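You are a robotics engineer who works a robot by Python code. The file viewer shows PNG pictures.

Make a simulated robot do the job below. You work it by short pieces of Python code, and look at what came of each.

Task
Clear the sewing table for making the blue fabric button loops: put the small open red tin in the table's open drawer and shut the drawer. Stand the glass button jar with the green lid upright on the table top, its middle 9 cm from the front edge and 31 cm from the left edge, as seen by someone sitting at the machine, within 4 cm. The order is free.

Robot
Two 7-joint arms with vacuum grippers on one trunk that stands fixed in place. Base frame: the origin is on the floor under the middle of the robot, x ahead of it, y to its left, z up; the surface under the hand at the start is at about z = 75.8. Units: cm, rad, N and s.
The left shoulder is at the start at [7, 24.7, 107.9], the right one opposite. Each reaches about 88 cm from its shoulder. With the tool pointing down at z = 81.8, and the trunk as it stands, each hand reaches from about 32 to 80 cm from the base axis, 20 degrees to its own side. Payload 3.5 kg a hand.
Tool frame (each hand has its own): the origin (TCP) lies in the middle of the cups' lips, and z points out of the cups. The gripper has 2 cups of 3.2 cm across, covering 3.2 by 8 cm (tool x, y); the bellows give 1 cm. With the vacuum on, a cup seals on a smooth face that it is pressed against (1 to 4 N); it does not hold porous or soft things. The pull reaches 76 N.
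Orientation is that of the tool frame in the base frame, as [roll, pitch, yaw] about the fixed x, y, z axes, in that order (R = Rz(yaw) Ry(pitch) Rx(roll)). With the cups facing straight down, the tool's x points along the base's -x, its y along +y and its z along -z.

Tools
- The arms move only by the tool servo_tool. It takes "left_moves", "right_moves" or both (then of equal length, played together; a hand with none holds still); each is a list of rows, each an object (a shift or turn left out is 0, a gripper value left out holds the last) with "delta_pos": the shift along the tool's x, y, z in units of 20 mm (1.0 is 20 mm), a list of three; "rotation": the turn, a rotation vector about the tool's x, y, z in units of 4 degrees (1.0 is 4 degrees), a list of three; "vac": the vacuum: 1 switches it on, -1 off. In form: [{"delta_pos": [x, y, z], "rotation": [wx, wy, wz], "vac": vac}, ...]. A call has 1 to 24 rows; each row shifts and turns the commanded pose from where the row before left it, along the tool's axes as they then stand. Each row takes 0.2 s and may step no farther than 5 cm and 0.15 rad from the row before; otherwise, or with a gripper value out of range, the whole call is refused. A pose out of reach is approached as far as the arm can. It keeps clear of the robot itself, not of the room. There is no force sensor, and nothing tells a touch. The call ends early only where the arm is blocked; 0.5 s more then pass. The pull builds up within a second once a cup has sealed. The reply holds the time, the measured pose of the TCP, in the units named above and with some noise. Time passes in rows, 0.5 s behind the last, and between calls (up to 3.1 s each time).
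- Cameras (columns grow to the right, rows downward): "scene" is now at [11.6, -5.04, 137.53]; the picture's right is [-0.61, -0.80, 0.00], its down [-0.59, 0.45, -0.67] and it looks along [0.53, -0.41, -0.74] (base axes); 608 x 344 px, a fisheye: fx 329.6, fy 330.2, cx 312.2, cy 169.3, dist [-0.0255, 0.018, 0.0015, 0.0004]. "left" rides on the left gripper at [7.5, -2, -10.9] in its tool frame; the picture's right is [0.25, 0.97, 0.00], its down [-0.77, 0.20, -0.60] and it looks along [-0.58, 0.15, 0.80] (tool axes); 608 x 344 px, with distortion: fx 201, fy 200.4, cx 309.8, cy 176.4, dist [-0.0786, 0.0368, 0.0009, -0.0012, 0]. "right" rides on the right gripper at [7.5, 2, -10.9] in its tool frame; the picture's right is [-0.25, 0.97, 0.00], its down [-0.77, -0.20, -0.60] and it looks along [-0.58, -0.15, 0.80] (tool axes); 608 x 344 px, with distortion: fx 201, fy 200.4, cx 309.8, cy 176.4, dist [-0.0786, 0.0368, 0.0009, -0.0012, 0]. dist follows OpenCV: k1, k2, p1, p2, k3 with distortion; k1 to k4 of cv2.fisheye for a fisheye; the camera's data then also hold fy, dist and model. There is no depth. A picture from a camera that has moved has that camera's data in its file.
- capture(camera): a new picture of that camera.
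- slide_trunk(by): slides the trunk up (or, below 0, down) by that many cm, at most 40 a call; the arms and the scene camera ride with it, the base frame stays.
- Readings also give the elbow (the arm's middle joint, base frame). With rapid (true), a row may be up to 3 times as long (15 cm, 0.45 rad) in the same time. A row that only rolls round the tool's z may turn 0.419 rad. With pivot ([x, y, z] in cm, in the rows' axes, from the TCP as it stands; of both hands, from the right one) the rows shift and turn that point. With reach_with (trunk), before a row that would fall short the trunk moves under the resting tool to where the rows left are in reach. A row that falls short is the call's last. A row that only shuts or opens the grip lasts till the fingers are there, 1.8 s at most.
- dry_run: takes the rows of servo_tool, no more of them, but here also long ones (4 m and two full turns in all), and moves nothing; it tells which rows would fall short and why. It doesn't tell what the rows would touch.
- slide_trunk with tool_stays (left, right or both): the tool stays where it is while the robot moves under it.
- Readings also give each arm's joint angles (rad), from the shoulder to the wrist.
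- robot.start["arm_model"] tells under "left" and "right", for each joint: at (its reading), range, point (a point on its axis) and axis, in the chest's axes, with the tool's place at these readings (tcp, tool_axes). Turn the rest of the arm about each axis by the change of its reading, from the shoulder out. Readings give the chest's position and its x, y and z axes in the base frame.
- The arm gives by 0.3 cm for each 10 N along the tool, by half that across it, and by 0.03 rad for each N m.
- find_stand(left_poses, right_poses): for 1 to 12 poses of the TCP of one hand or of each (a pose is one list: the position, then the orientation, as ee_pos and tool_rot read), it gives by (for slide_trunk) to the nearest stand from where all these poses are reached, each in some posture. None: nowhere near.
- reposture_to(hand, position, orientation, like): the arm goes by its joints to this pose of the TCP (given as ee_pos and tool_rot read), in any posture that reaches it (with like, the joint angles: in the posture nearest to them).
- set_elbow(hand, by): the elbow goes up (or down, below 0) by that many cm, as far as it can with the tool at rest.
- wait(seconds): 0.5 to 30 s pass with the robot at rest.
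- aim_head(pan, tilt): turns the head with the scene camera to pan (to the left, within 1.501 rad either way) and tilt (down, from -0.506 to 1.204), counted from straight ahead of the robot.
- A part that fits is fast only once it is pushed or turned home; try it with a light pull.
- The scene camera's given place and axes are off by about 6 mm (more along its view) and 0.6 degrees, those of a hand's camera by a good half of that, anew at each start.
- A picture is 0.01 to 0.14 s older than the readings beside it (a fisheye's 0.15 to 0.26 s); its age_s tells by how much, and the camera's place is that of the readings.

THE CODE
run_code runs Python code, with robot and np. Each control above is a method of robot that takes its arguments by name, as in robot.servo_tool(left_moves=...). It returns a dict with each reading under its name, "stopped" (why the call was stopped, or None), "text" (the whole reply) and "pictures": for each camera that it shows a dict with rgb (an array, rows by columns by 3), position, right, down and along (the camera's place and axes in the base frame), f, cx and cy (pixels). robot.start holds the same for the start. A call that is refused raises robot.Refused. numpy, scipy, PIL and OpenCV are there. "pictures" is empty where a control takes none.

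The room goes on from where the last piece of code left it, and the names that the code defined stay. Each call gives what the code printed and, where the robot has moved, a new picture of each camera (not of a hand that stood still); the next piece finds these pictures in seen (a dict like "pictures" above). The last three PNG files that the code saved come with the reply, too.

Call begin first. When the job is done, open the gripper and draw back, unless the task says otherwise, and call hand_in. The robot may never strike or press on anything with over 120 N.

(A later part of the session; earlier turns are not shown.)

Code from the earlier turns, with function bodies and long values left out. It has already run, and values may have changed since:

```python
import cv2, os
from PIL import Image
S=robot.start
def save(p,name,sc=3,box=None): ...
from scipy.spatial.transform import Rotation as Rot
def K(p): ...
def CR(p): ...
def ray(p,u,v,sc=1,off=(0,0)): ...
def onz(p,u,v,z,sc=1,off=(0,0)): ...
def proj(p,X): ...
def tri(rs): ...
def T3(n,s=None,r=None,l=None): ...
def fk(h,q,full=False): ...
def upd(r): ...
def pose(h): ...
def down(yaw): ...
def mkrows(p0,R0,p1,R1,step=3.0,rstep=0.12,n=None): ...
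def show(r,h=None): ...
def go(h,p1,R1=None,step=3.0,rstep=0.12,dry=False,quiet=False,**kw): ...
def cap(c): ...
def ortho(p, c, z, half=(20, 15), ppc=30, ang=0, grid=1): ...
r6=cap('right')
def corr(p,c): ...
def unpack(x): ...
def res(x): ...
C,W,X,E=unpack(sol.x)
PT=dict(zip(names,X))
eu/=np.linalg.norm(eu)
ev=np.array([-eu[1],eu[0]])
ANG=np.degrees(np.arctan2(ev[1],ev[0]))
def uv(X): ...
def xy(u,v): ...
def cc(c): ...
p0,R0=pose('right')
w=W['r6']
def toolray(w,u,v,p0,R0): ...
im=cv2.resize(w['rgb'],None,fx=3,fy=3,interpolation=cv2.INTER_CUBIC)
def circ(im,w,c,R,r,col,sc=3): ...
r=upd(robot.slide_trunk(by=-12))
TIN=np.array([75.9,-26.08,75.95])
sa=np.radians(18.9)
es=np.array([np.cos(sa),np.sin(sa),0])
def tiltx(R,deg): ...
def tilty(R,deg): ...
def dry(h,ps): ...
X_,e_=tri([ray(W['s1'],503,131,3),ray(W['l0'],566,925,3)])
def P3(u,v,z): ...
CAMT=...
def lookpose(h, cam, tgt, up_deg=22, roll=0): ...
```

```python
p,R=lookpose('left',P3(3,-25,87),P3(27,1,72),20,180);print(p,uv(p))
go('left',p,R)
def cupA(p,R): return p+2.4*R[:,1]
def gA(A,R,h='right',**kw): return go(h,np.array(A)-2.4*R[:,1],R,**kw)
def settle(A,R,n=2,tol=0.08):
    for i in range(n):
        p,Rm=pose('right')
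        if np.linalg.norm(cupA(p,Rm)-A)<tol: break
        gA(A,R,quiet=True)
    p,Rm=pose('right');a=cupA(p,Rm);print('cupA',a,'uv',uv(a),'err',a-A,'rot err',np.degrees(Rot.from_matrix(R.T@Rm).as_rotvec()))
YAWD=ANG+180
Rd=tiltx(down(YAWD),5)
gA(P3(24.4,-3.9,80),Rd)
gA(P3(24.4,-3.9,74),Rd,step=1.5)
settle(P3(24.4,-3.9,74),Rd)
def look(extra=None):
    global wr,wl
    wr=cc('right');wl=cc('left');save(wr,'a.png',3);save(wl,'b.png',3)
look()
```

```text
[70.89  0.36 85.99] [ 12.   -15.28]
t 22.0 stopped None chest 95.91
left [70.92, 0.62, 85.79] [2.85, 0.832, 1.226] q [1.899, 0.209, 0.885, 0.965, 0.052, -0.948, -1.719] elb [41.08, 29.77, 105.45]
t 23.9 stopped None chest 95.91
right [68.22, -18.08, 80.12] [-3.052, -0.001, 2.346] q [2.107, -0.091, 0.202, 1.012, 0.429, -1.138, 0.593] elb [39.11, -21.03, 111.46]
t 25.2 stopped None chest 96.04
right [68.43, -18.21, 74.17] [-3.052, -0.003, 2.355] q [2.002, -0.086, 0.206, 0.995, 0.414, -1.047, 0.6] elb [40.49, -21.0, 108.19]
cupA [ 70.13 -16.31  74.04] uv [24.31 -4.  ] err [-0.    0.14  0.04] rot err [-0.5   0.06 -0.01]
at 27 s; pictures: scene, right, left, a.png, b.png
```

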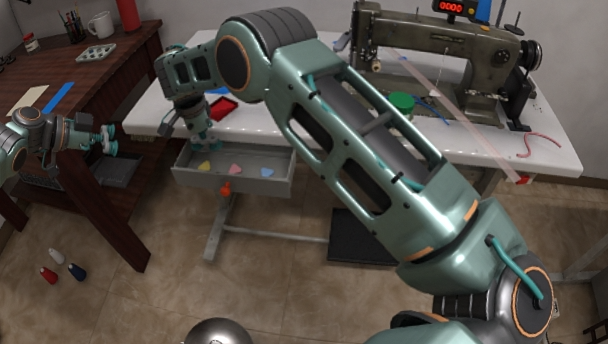

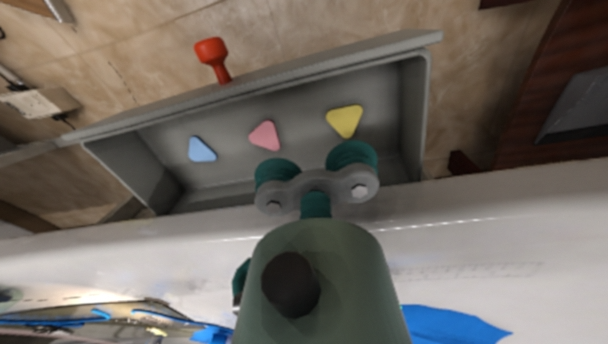

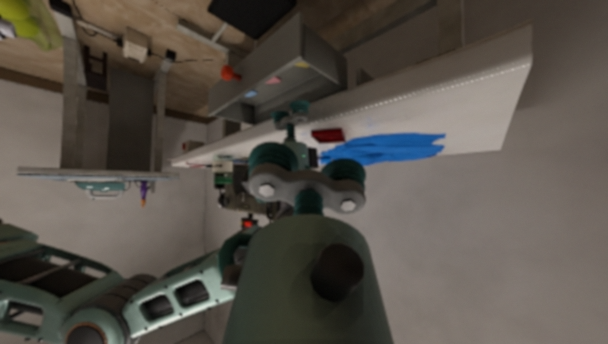

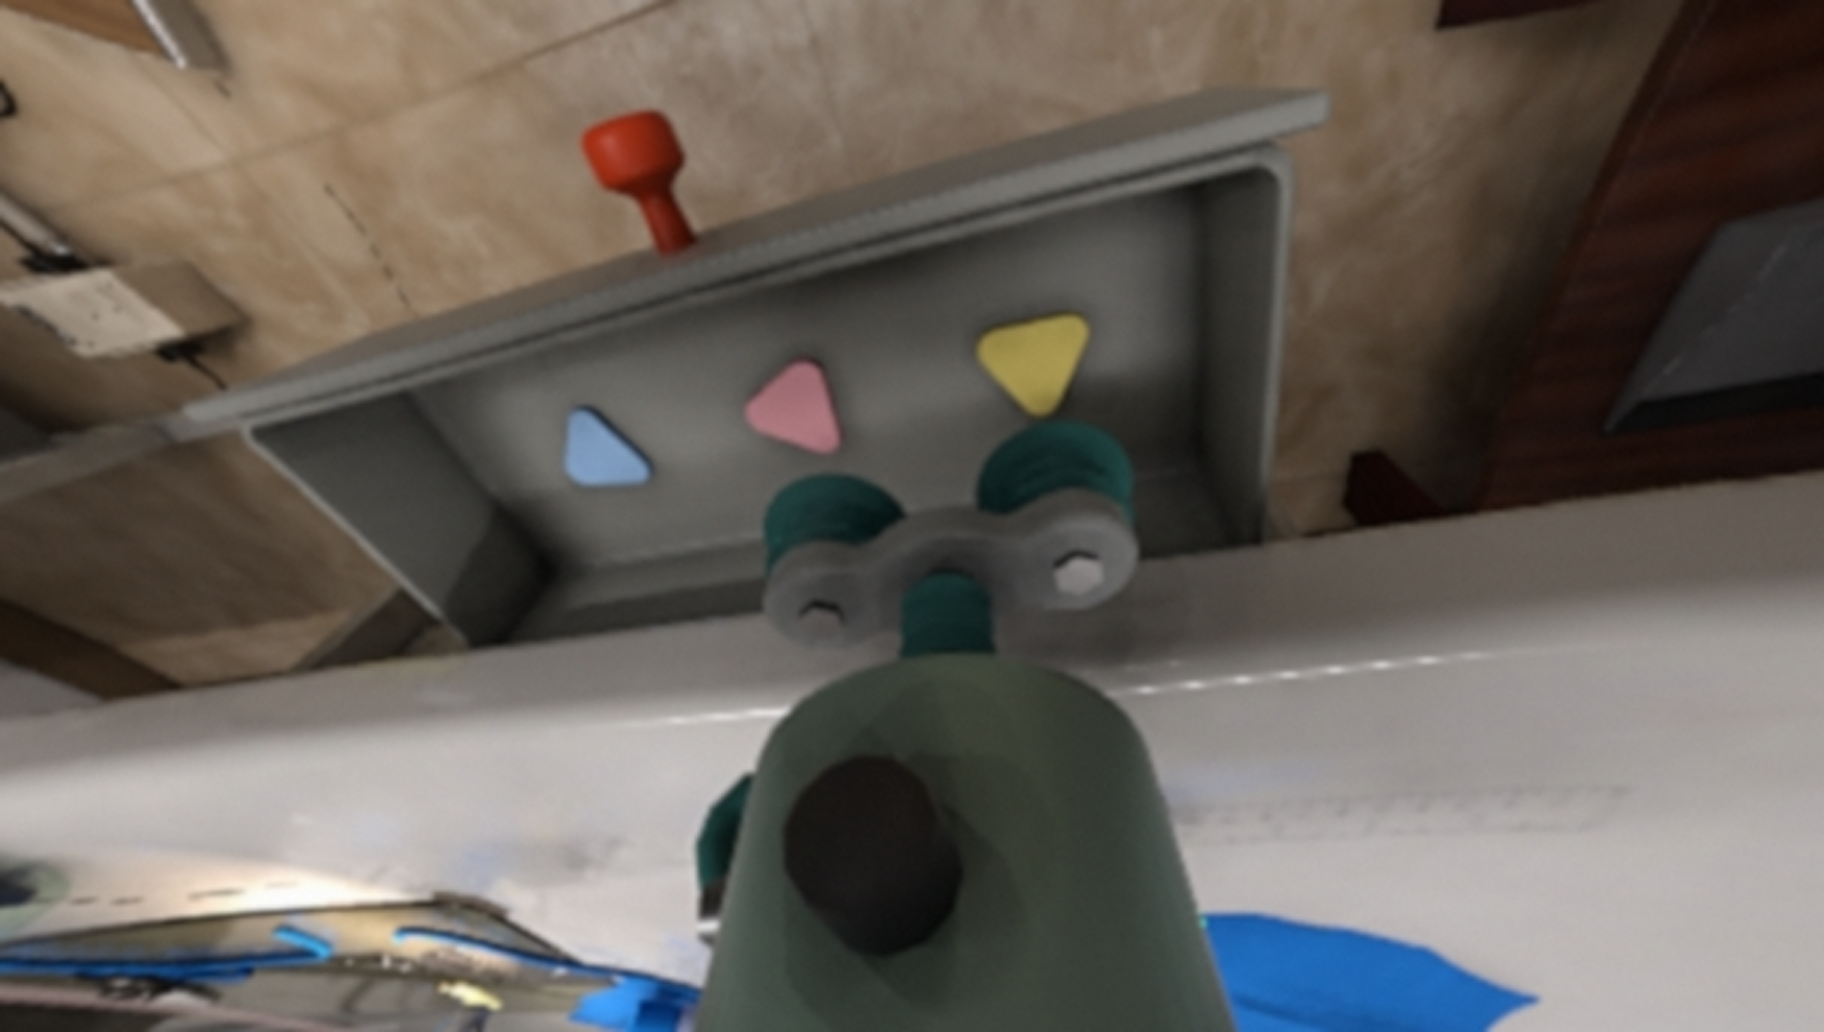

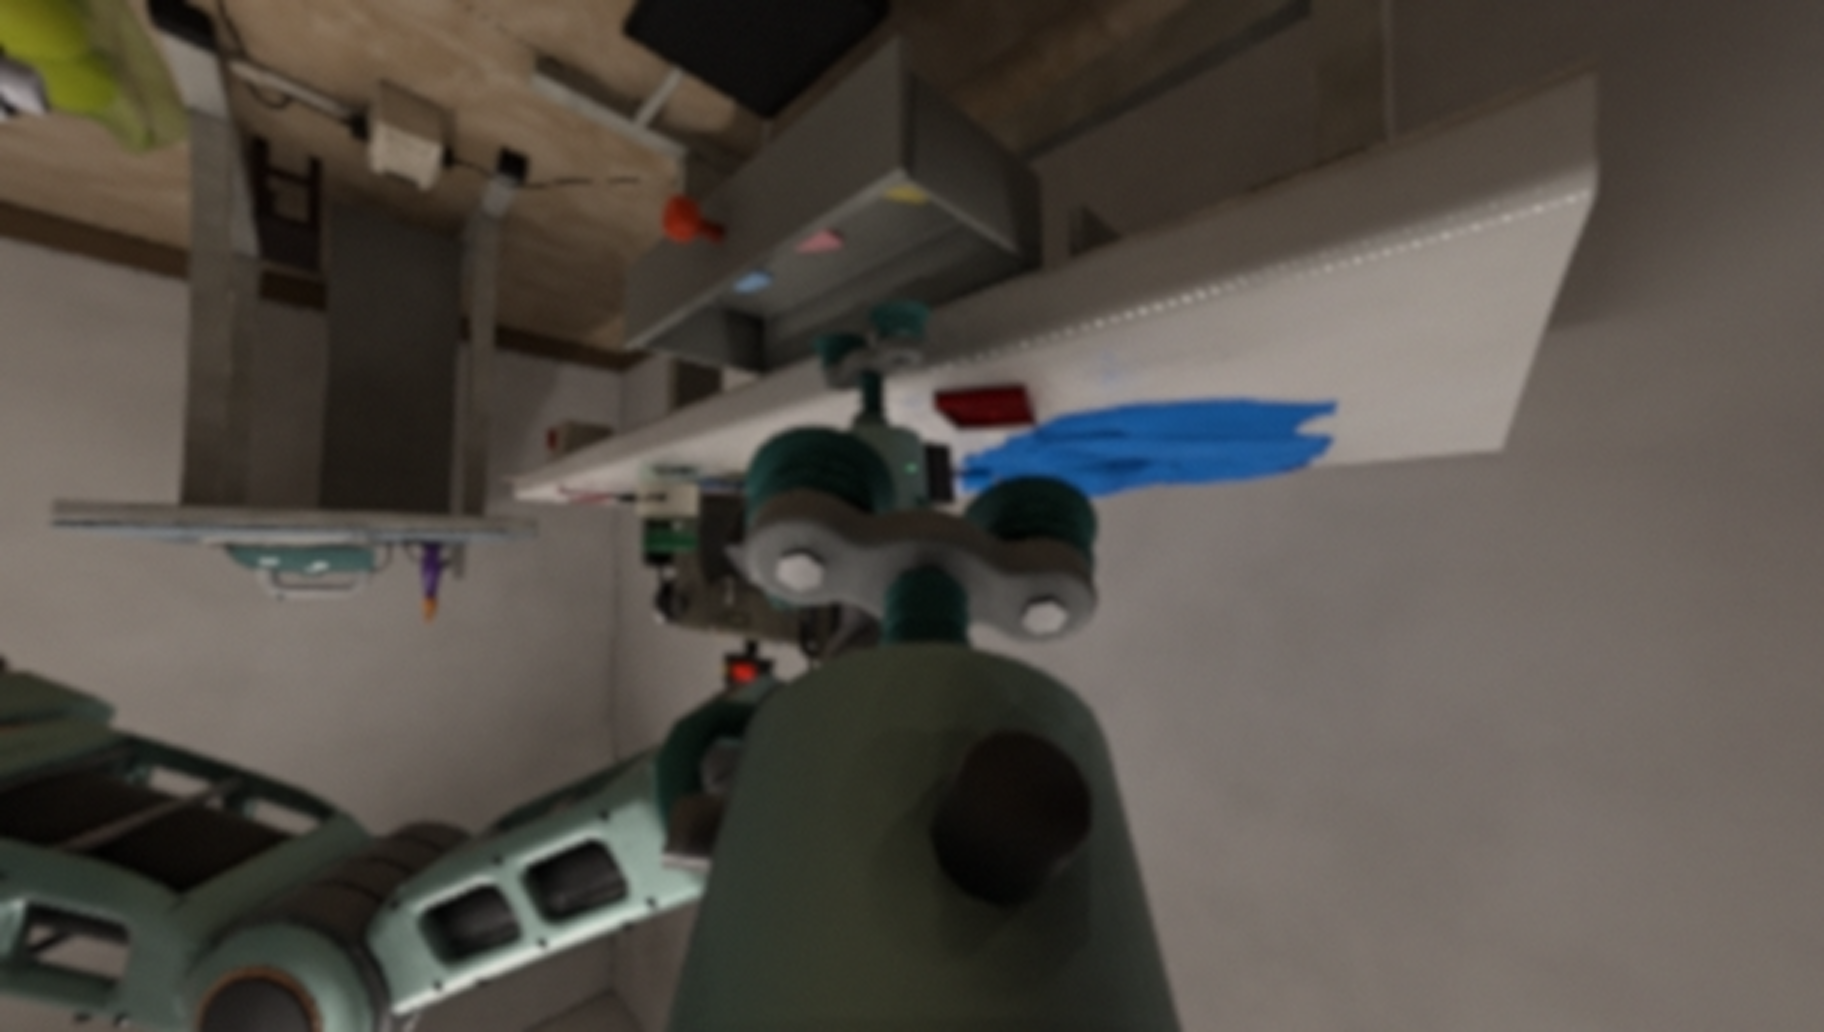

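```python
p0,R0=pose('right')
for q in [(950,447),(950,500),(925,447)]:
    o,d=toolray(wl,*q,p0,R0)
    print(q,[o+d*(y-o[1])/d[1] for y in(-1.5,0,1.5)])
ws=cc('scene');save(ws,'a.png',8,(140,70,260,200));save(wl,'b.png',8,(250,80,360,190))
# table edge: lower edge line from several views
def edge(w,q,z): X=onz(w,*q,z,3);return uv(X)
for z in [71.8,72.3]:
  print(z,edge(wr,(1400,523),z),edge(wr,(600,635),z),edge(W['r6'],(1500,610),z),edge(W['r5'],(1400,450),z),edge(W['r1'],(600,228),z),edge(W['r4'],(1020,180),z),edge(W['r3'],(830,245),z),edge(wl,(1300,172),z))
print(tri([ray(wl,1597,75,3),ray(W['s1'],420,488,3)]))
print(tri([ray(wl,1597,185,3),ray(W['s1'],412,463,3),ray(W['r1'],1343,656,3)]))
```

```text
(950, 447) [array([-8.04, -1.5 , -5.41]), array([-6.26,  0.  , -5.97]), array([-4.48,  1.5 , -6.52])]
(950, 500) [array([-7.67, -1.5 , -8.93]), array([-5.91,  0.  , -9.27]), array([-4.15,  1.5 , -9.61])]
(925, 447) [array([-5.64, -1.5 , -5.73]), array([-4.01,  0.  , -6.27]), array([-2.37,  1.5 , -6.8 ])]
71.8 [15.73  0.42] [40.2   0.54] [11.56  0.55] [13.97  0.38] [51.15  0.12] [24.16  0.15] [35.39 -0.27] [6.62 0.88]
72.3 [16.07 -0.04] [39.58  0.08] [12.12 -0.12] [14.35 -0.01] [50.98 -0.08] [24.15  0.06] [35.27 -0.25] [6.48 0.02]
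(array([90.43, -1.43, 72.93]), array([0.2, 0.2]))
(array([90.73, -1.74, 75.86]), array([0.29, 0.16, 0.19]))
at 27 s; pictures: a.png, b.png
```

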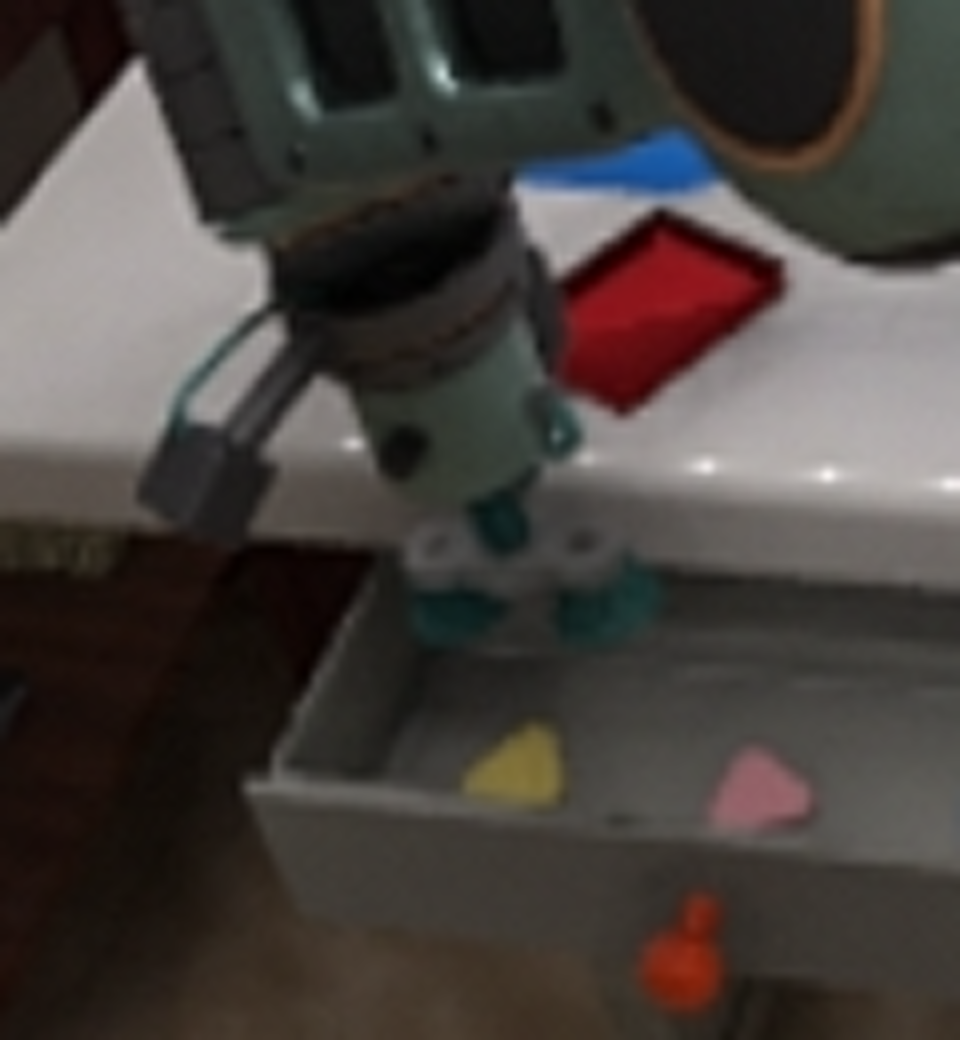

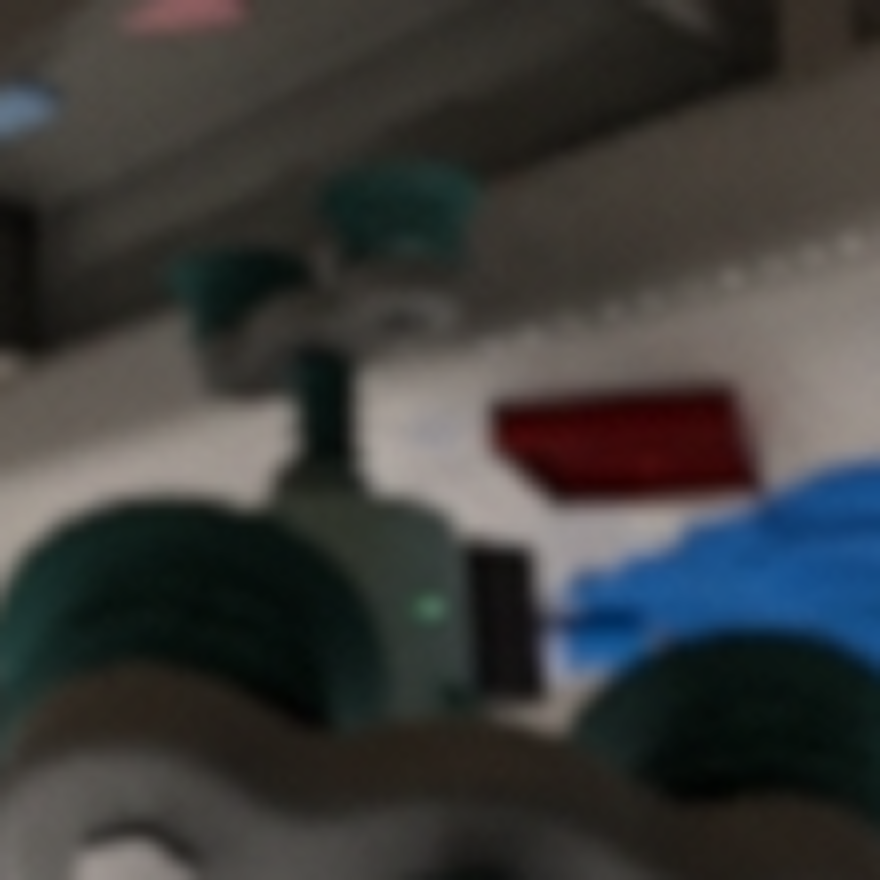

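```python
gA(P3(26,-5,79),Rd,quiet=True)
go('right',P3(28,-7,78),down(172))
p0,R0=pose('right');wl=cc('left')
im=cv2.resize(wl['rgb'],None,fx=8,fy=8,interpolation=cv2.INTER_CUBIC);im=np.clip((im/255.)**0.7*255,0,255).astype('u1')
for x in range(-8,10):
    for z in range(-16,1):
        q=(proj(wl,p0+R0@[x,0,z])[0]+.5)*8-.5;cv2.circle(im,tuple(int(a) for a in q),3 if x%5==0 or z%5==0 else 1,(255,255,0),-1)
Image.fromarray(im[70*8:210*8,210*8:370*8]).save('a.png');print(R0.T@(wl['position']-p0))
```

```text
t 29.0 stopped None chest 96.04
right [65.73, -16.96, 77.99] [-3.138, -0.005, 2.999] q [2.201, -0.066, 0.176, 1.271, 0.175, -0.929, 0.161] elb [37.26, -21.99, 114.42]
[-0.35 31.57 -9.04]
at 29 s; pictures: scene, right, a.png
```

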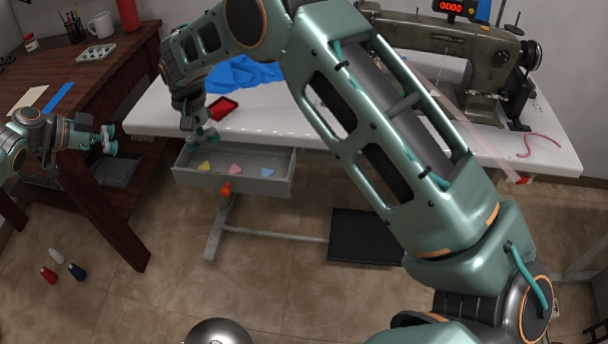

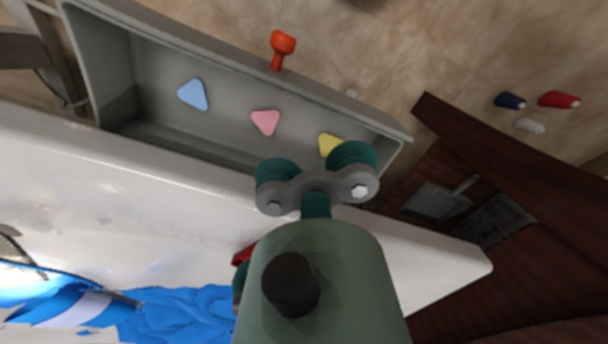

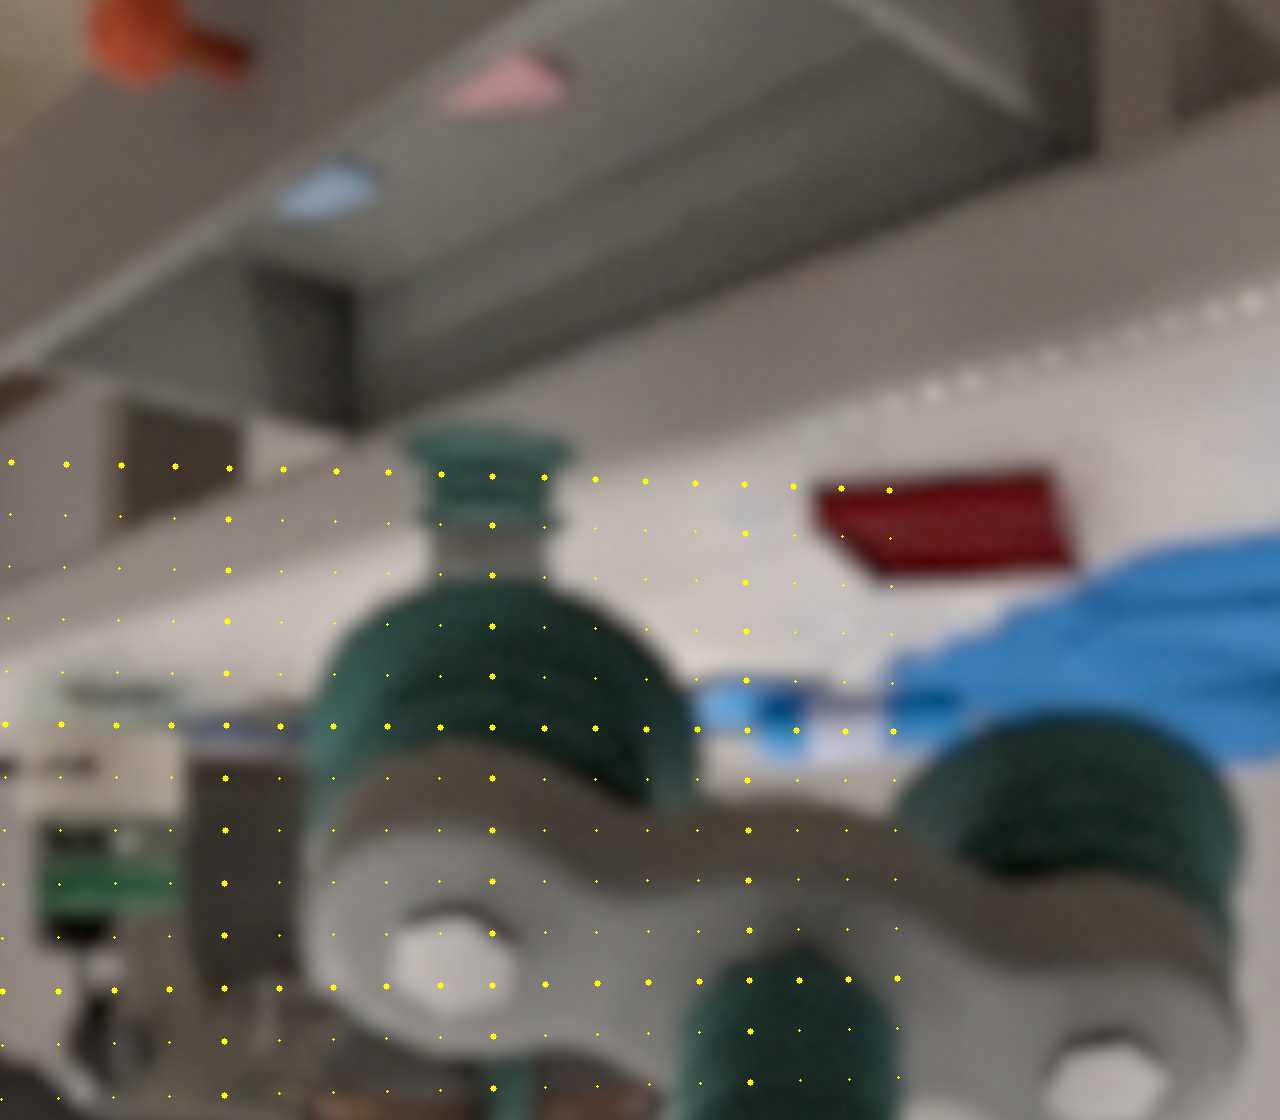

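```python
p,R=lookpose('left',P3(4,-25,88),P3(27,-3,80),25,180);print(p,uv(p))
go('left',p,R)
p0,R0=pose('right');wl=cc('left')
im=cv2.resize(wl['rgb'],None,fx=8,fy=8,interpolation=cv2.INTER_CUBIC);im=np.clip((im/255.)**0.7*255,0,255).astype('u1')
for x in range(-8,10):
    for z in range(-16,1):
        q=(proj(wl,p0+R0@[x,0,z])[0]+.5)*8-.5;cv2.circle(im,tuple(int(a) for a in q),3 if x%5==0 or z%5==0 else 1,(255,255,0),-1)
Image.fromarray(im[30*8:180*8,210*8:370*8]).save('a.png');print(R0.T@(wl['position']-p0))
```

```text
[69.36 -0.2  90.19] [ 13.49 -15.96]
t 30.2 stopped None chest 96.04
left [69.39, -0.38, 90.34] [2.667, 1.044, 1.013] q [1.85, 0.307, 1.049, 1.021, -0.066, -0.969, -1.693] elb [41.06, 32.8, 104.14]
[  0.49  30.39 -10.43]
at 30 s; pictures: scene, left, a.png
```

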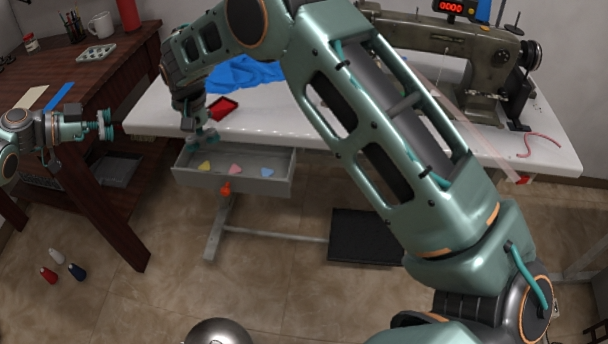

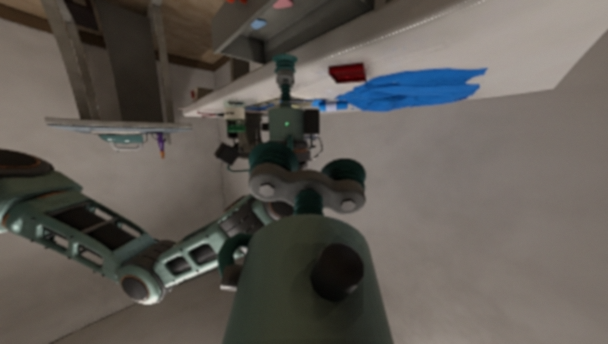

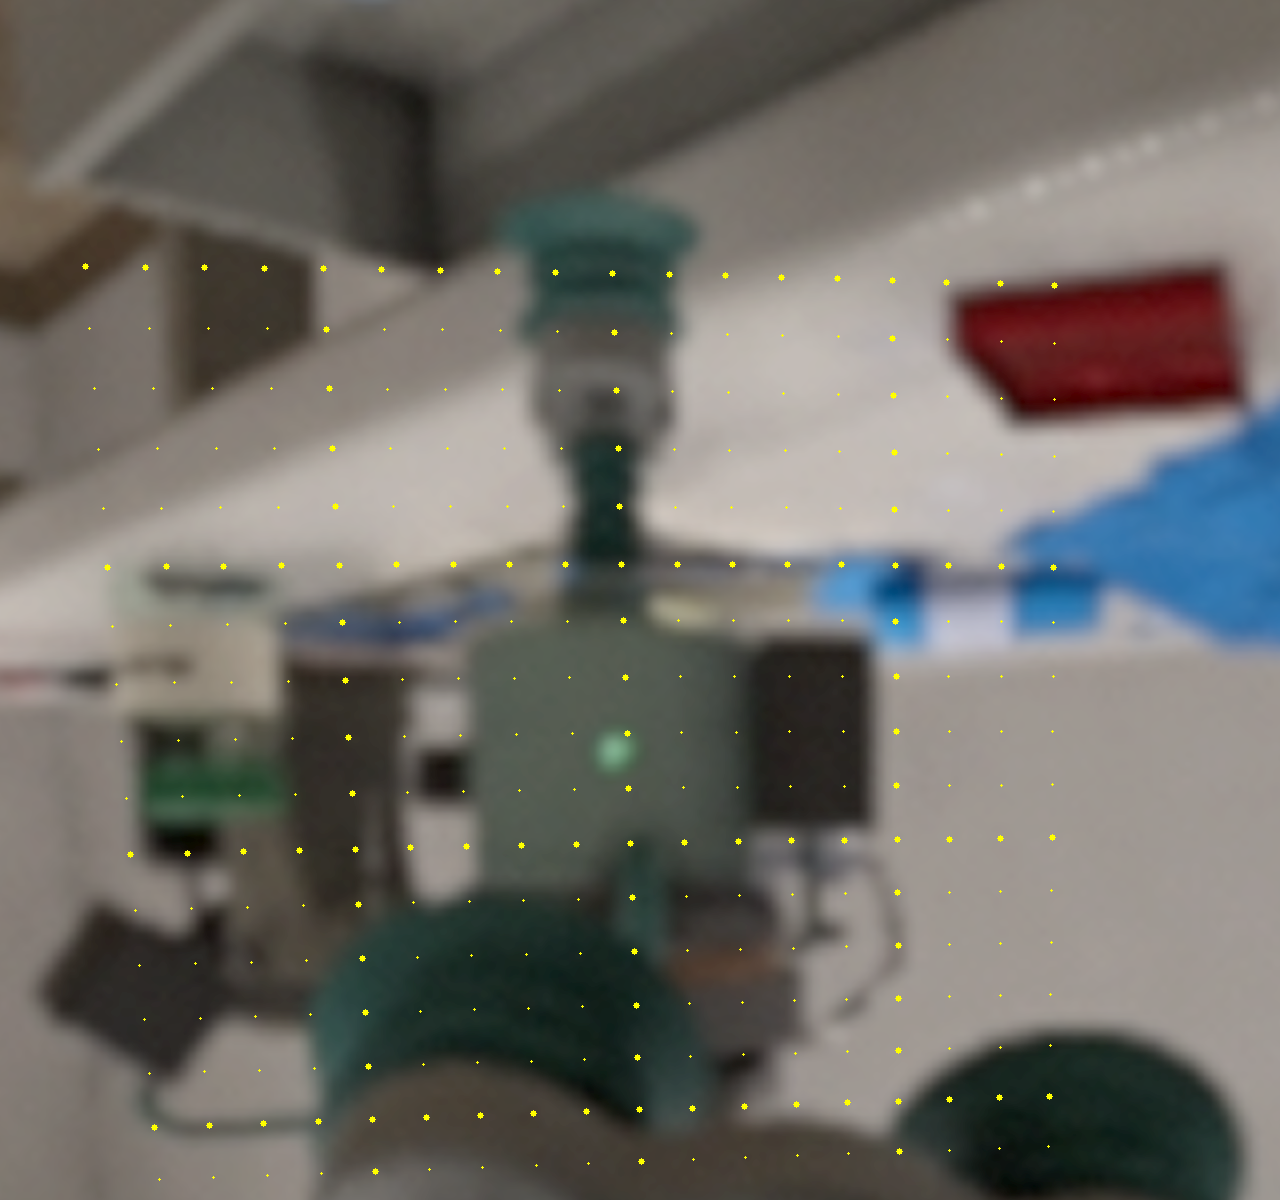

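```python
p,R=lookpose('left',P3(4,-24,91),P3(27,0,72),18,180)
go('left',p,R)
Rd=tilty(tiltx(down(YAWD),2),-7);print('tool z in uv',Rd[:2,2]@eu,Rd[:2,2]@ev)
def clear():
    p,R=pose('right')
    for q in [(-4.6,1.4,-6.3),(-4.6,-1.4,-6.3),(-4.6,0,-9.7)]:
        X=p+R@q;print(' block',uv(X),round(X[2],2),end=';')
    print()
gA(P3(24.4,-4.6,76),Rd,quiet=True);settle(P3(24.4,-4.6,76),Rd);clear()
```

```text
t 32.0 stopped None chest 96.04
left [70.55, -0.76, 87.95] [2.928, 0.698, 1.259] q [1.983, 0.099, 0.792, 0.897, 0.096, -1.035, -1.669] elb [40.8, 25.99, 108.14]
tool z in uv 0.03463936114628625 0.12186934340514749
cupA [ 69.57 -15.98  75.98] uv [24.46 -4.63] err [-0.06 -0.03 -0.02] rot err [ 0.12 -0.1   0.35]
 block [25.24 -0.85] 82.84; block [28.04 -0.86] 82.94; block [26.51 -1.28] 86.26;
at 34 s; pictures: scene, right, left
```

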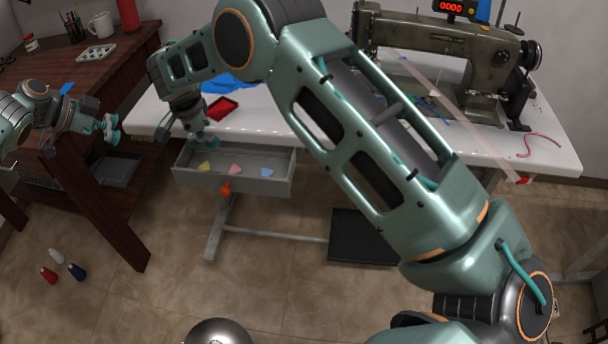

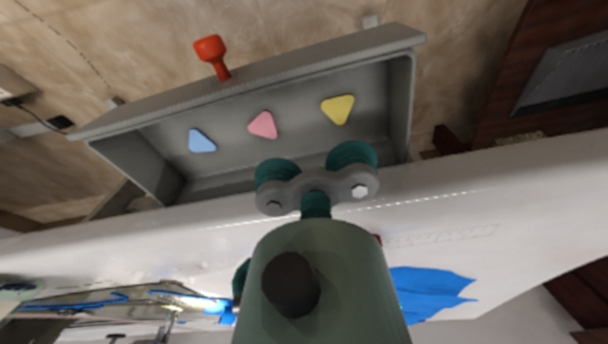

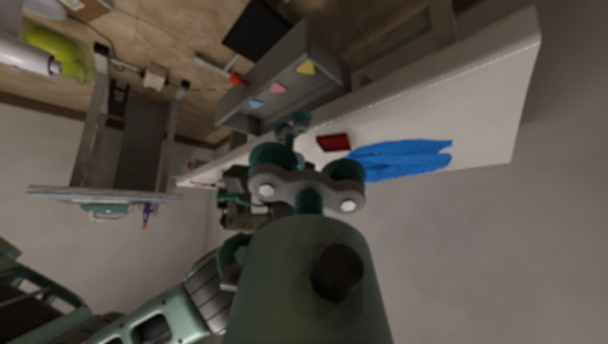

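```python
gA(P3(24.4,-4.6,71),Rd,step=1,quiet=True);settle(P3(24.4,-4.6,71),Rd);clear();wa=cc('right')
gA(P3(24.4,-4.6,68),Rd,step=.6,quiet=True);settle(P3(24.4,-4.6,68),Rd);clear()
wr=cc('right');wl=cc('left');save(wr,'a.png',3);save(wl,'b.png',7,(230,20,380,170))
def cent(w,X,rad=40,kind='y'):
    im=w['rgb'].astype(int);R_,G_,B_=im[...,0],im[...,1],im[...,2]
    m={'y':(G_-B_>35)&(R_>=G_-5),'p':(R_-G_>25)&(B_>G_-8)&(G_>60),'b':(B_-R_>25)&(R_>60)&(B_-G_>10)}[kind]
    n,lab,st,ce=cv2.connectedComponentsWithStats(m.astype('u1'));q=proj(w,X)[0]
    ok=[i for i in range(1,n) if st[i,4]>25];i=min(ok,key=lambda i:np.linalg.norm(ce[i]-q));return ce[i]
for n,k in(('pink','p'),('blue','b')):
    print(n,tri([ray(w,*cent(w,PT[n],kind=k)) for w in (wa,wr,W['r4'],W['r2'],W['r1'],W['r3'])]))
Image.fromarray(ortho(wr,xy(32.5,-3),66.7,(17,9),40,ANG)).save('c.png')
```

```text
cupA [ 69.56 -16.01  70.96] uv [24.49 -4.61] err [-0.07 -0.06 -0.04] rot err [0.1  0.53 0.16]
 block [25.26 -0.75] 77.77; block [28.05 -0.76] 77.88; block [26.53 -1.14] 81.2;
cupA [ 69.63 -15.8   68.03] uv [24.29 -4.72] err [-0.01  0.16  0.03] rot err [-0.1   0.18 -0.06]
 block [25.06 -0.9 ] 74.86; block [27.86 -0.89] 74.95; block [26.35 -1.3 ] 78.28;
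pink (array([ 64.43, -22.25,  66.58]), array([0.03, 0.3 , 0.06, 0.09, 0.11, 0.07]))
blue (array([ 58.86, -27.91,  66.63]), array([0.12, 0.05, 0.03, 0.05, 0.04, 0.02]))
at 39 s; pictures: scene, right, a.png, b.png, c.png
```

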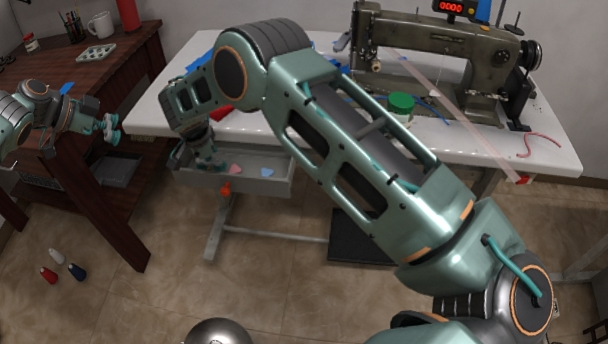

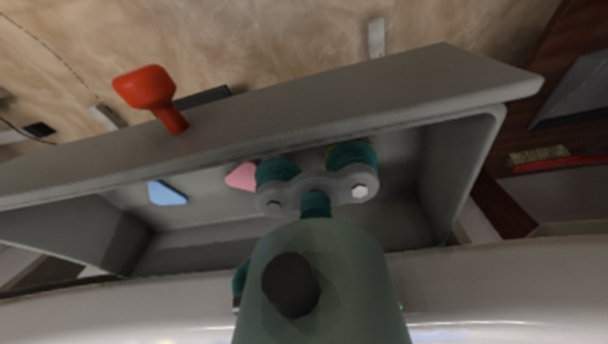

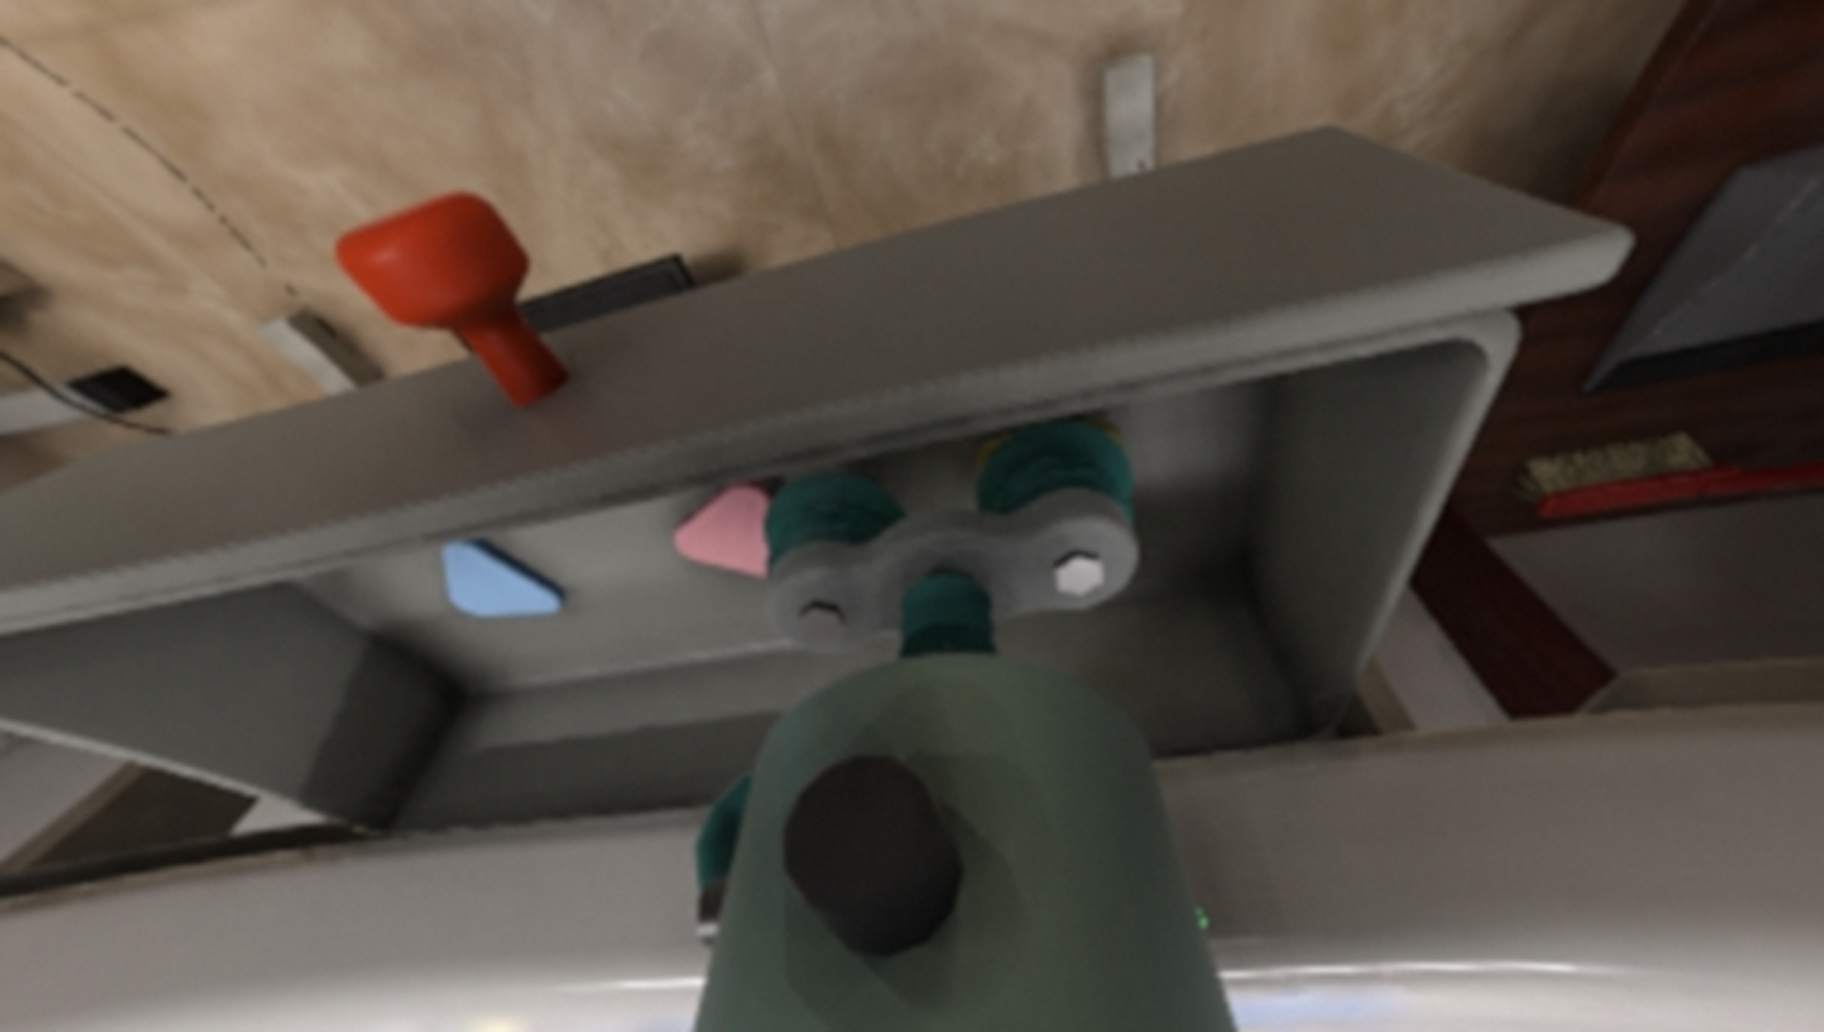

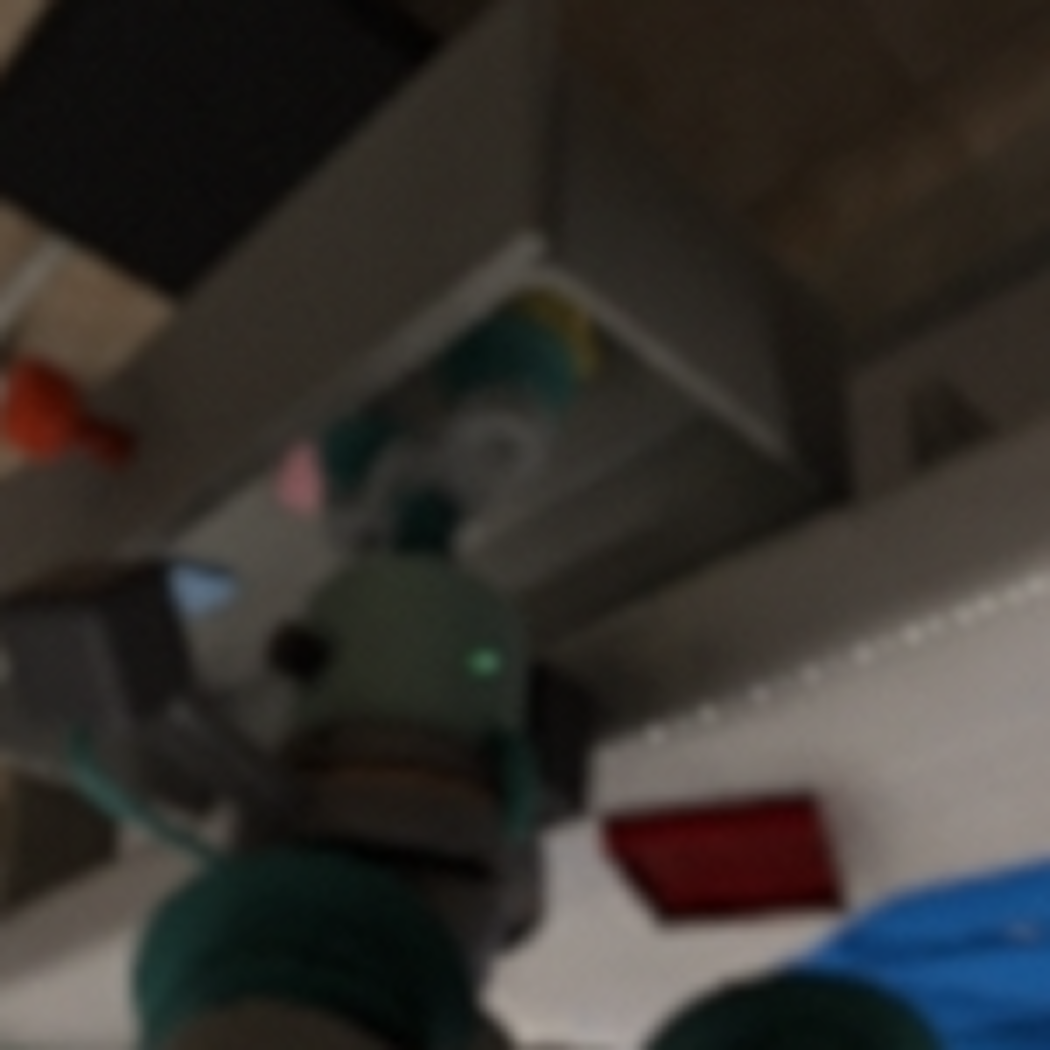

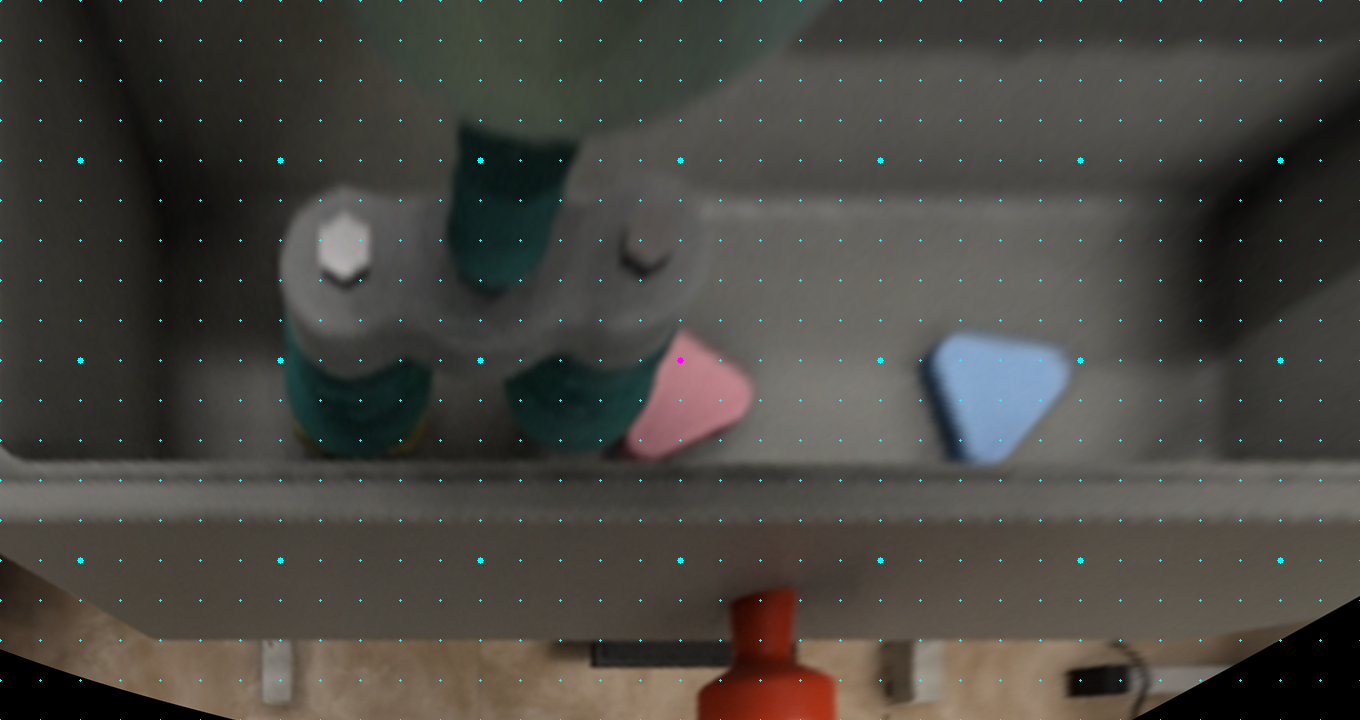

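```python
def rel(d,h='right',step=0.5,**kw):
    p,R=pose(h);r=go(h,p+np.array(d),R,step=step,quiet=True,**kw);p,R=pose(h);a=cupA(p,R);print('A uv',uv(a),'z',round(a[2],2),'xy',a[:2],'stopped',r['stopped']);return r
EU=np.r_[eu,0];EV=np.r_[ev,0];EZ=np.array([0,0,1.])
ims=[wr['rgb'][125:225,240:400]]
rel(-1.0*EZ+0.15*EV);ims.append(cap('right')['rgb'][125:225,240:400])
rel(-0.5*EZ,step=.25);ims.append(cap('right')['rgb'][125:225,240:400])
rel(-1.0*EU,step=.25);ims.append(cap('right')['rgb'][125:225,240:400])
save(np.vstack([np.hstack(ims[:2]),np.hstack(ims[2:])]),'a.png',5)
rel(6*EZ,step=1);wr=cc('right')
Image.fromarray(ortho(wr,xy(32.5,-3),66.65,(17,9),40,ANG)).save('c.png')
```

```text
A uv [24.53 -4.46] z 67.04 xy [ 69.65 -16.14] stopped None
A uv [24.38 -4.47] z 66.45 xy [ 69.74 -16.03] stopped None
A uv [23.34 -4.57] z 66.41 xy [ 70.41 -15.23] stopped None
A uv [23.52 -4.42] z 72.36 xy [ 70.38 -15.45] stopped None
at 44 s; pictures: scene, right, a.png, c.png
```

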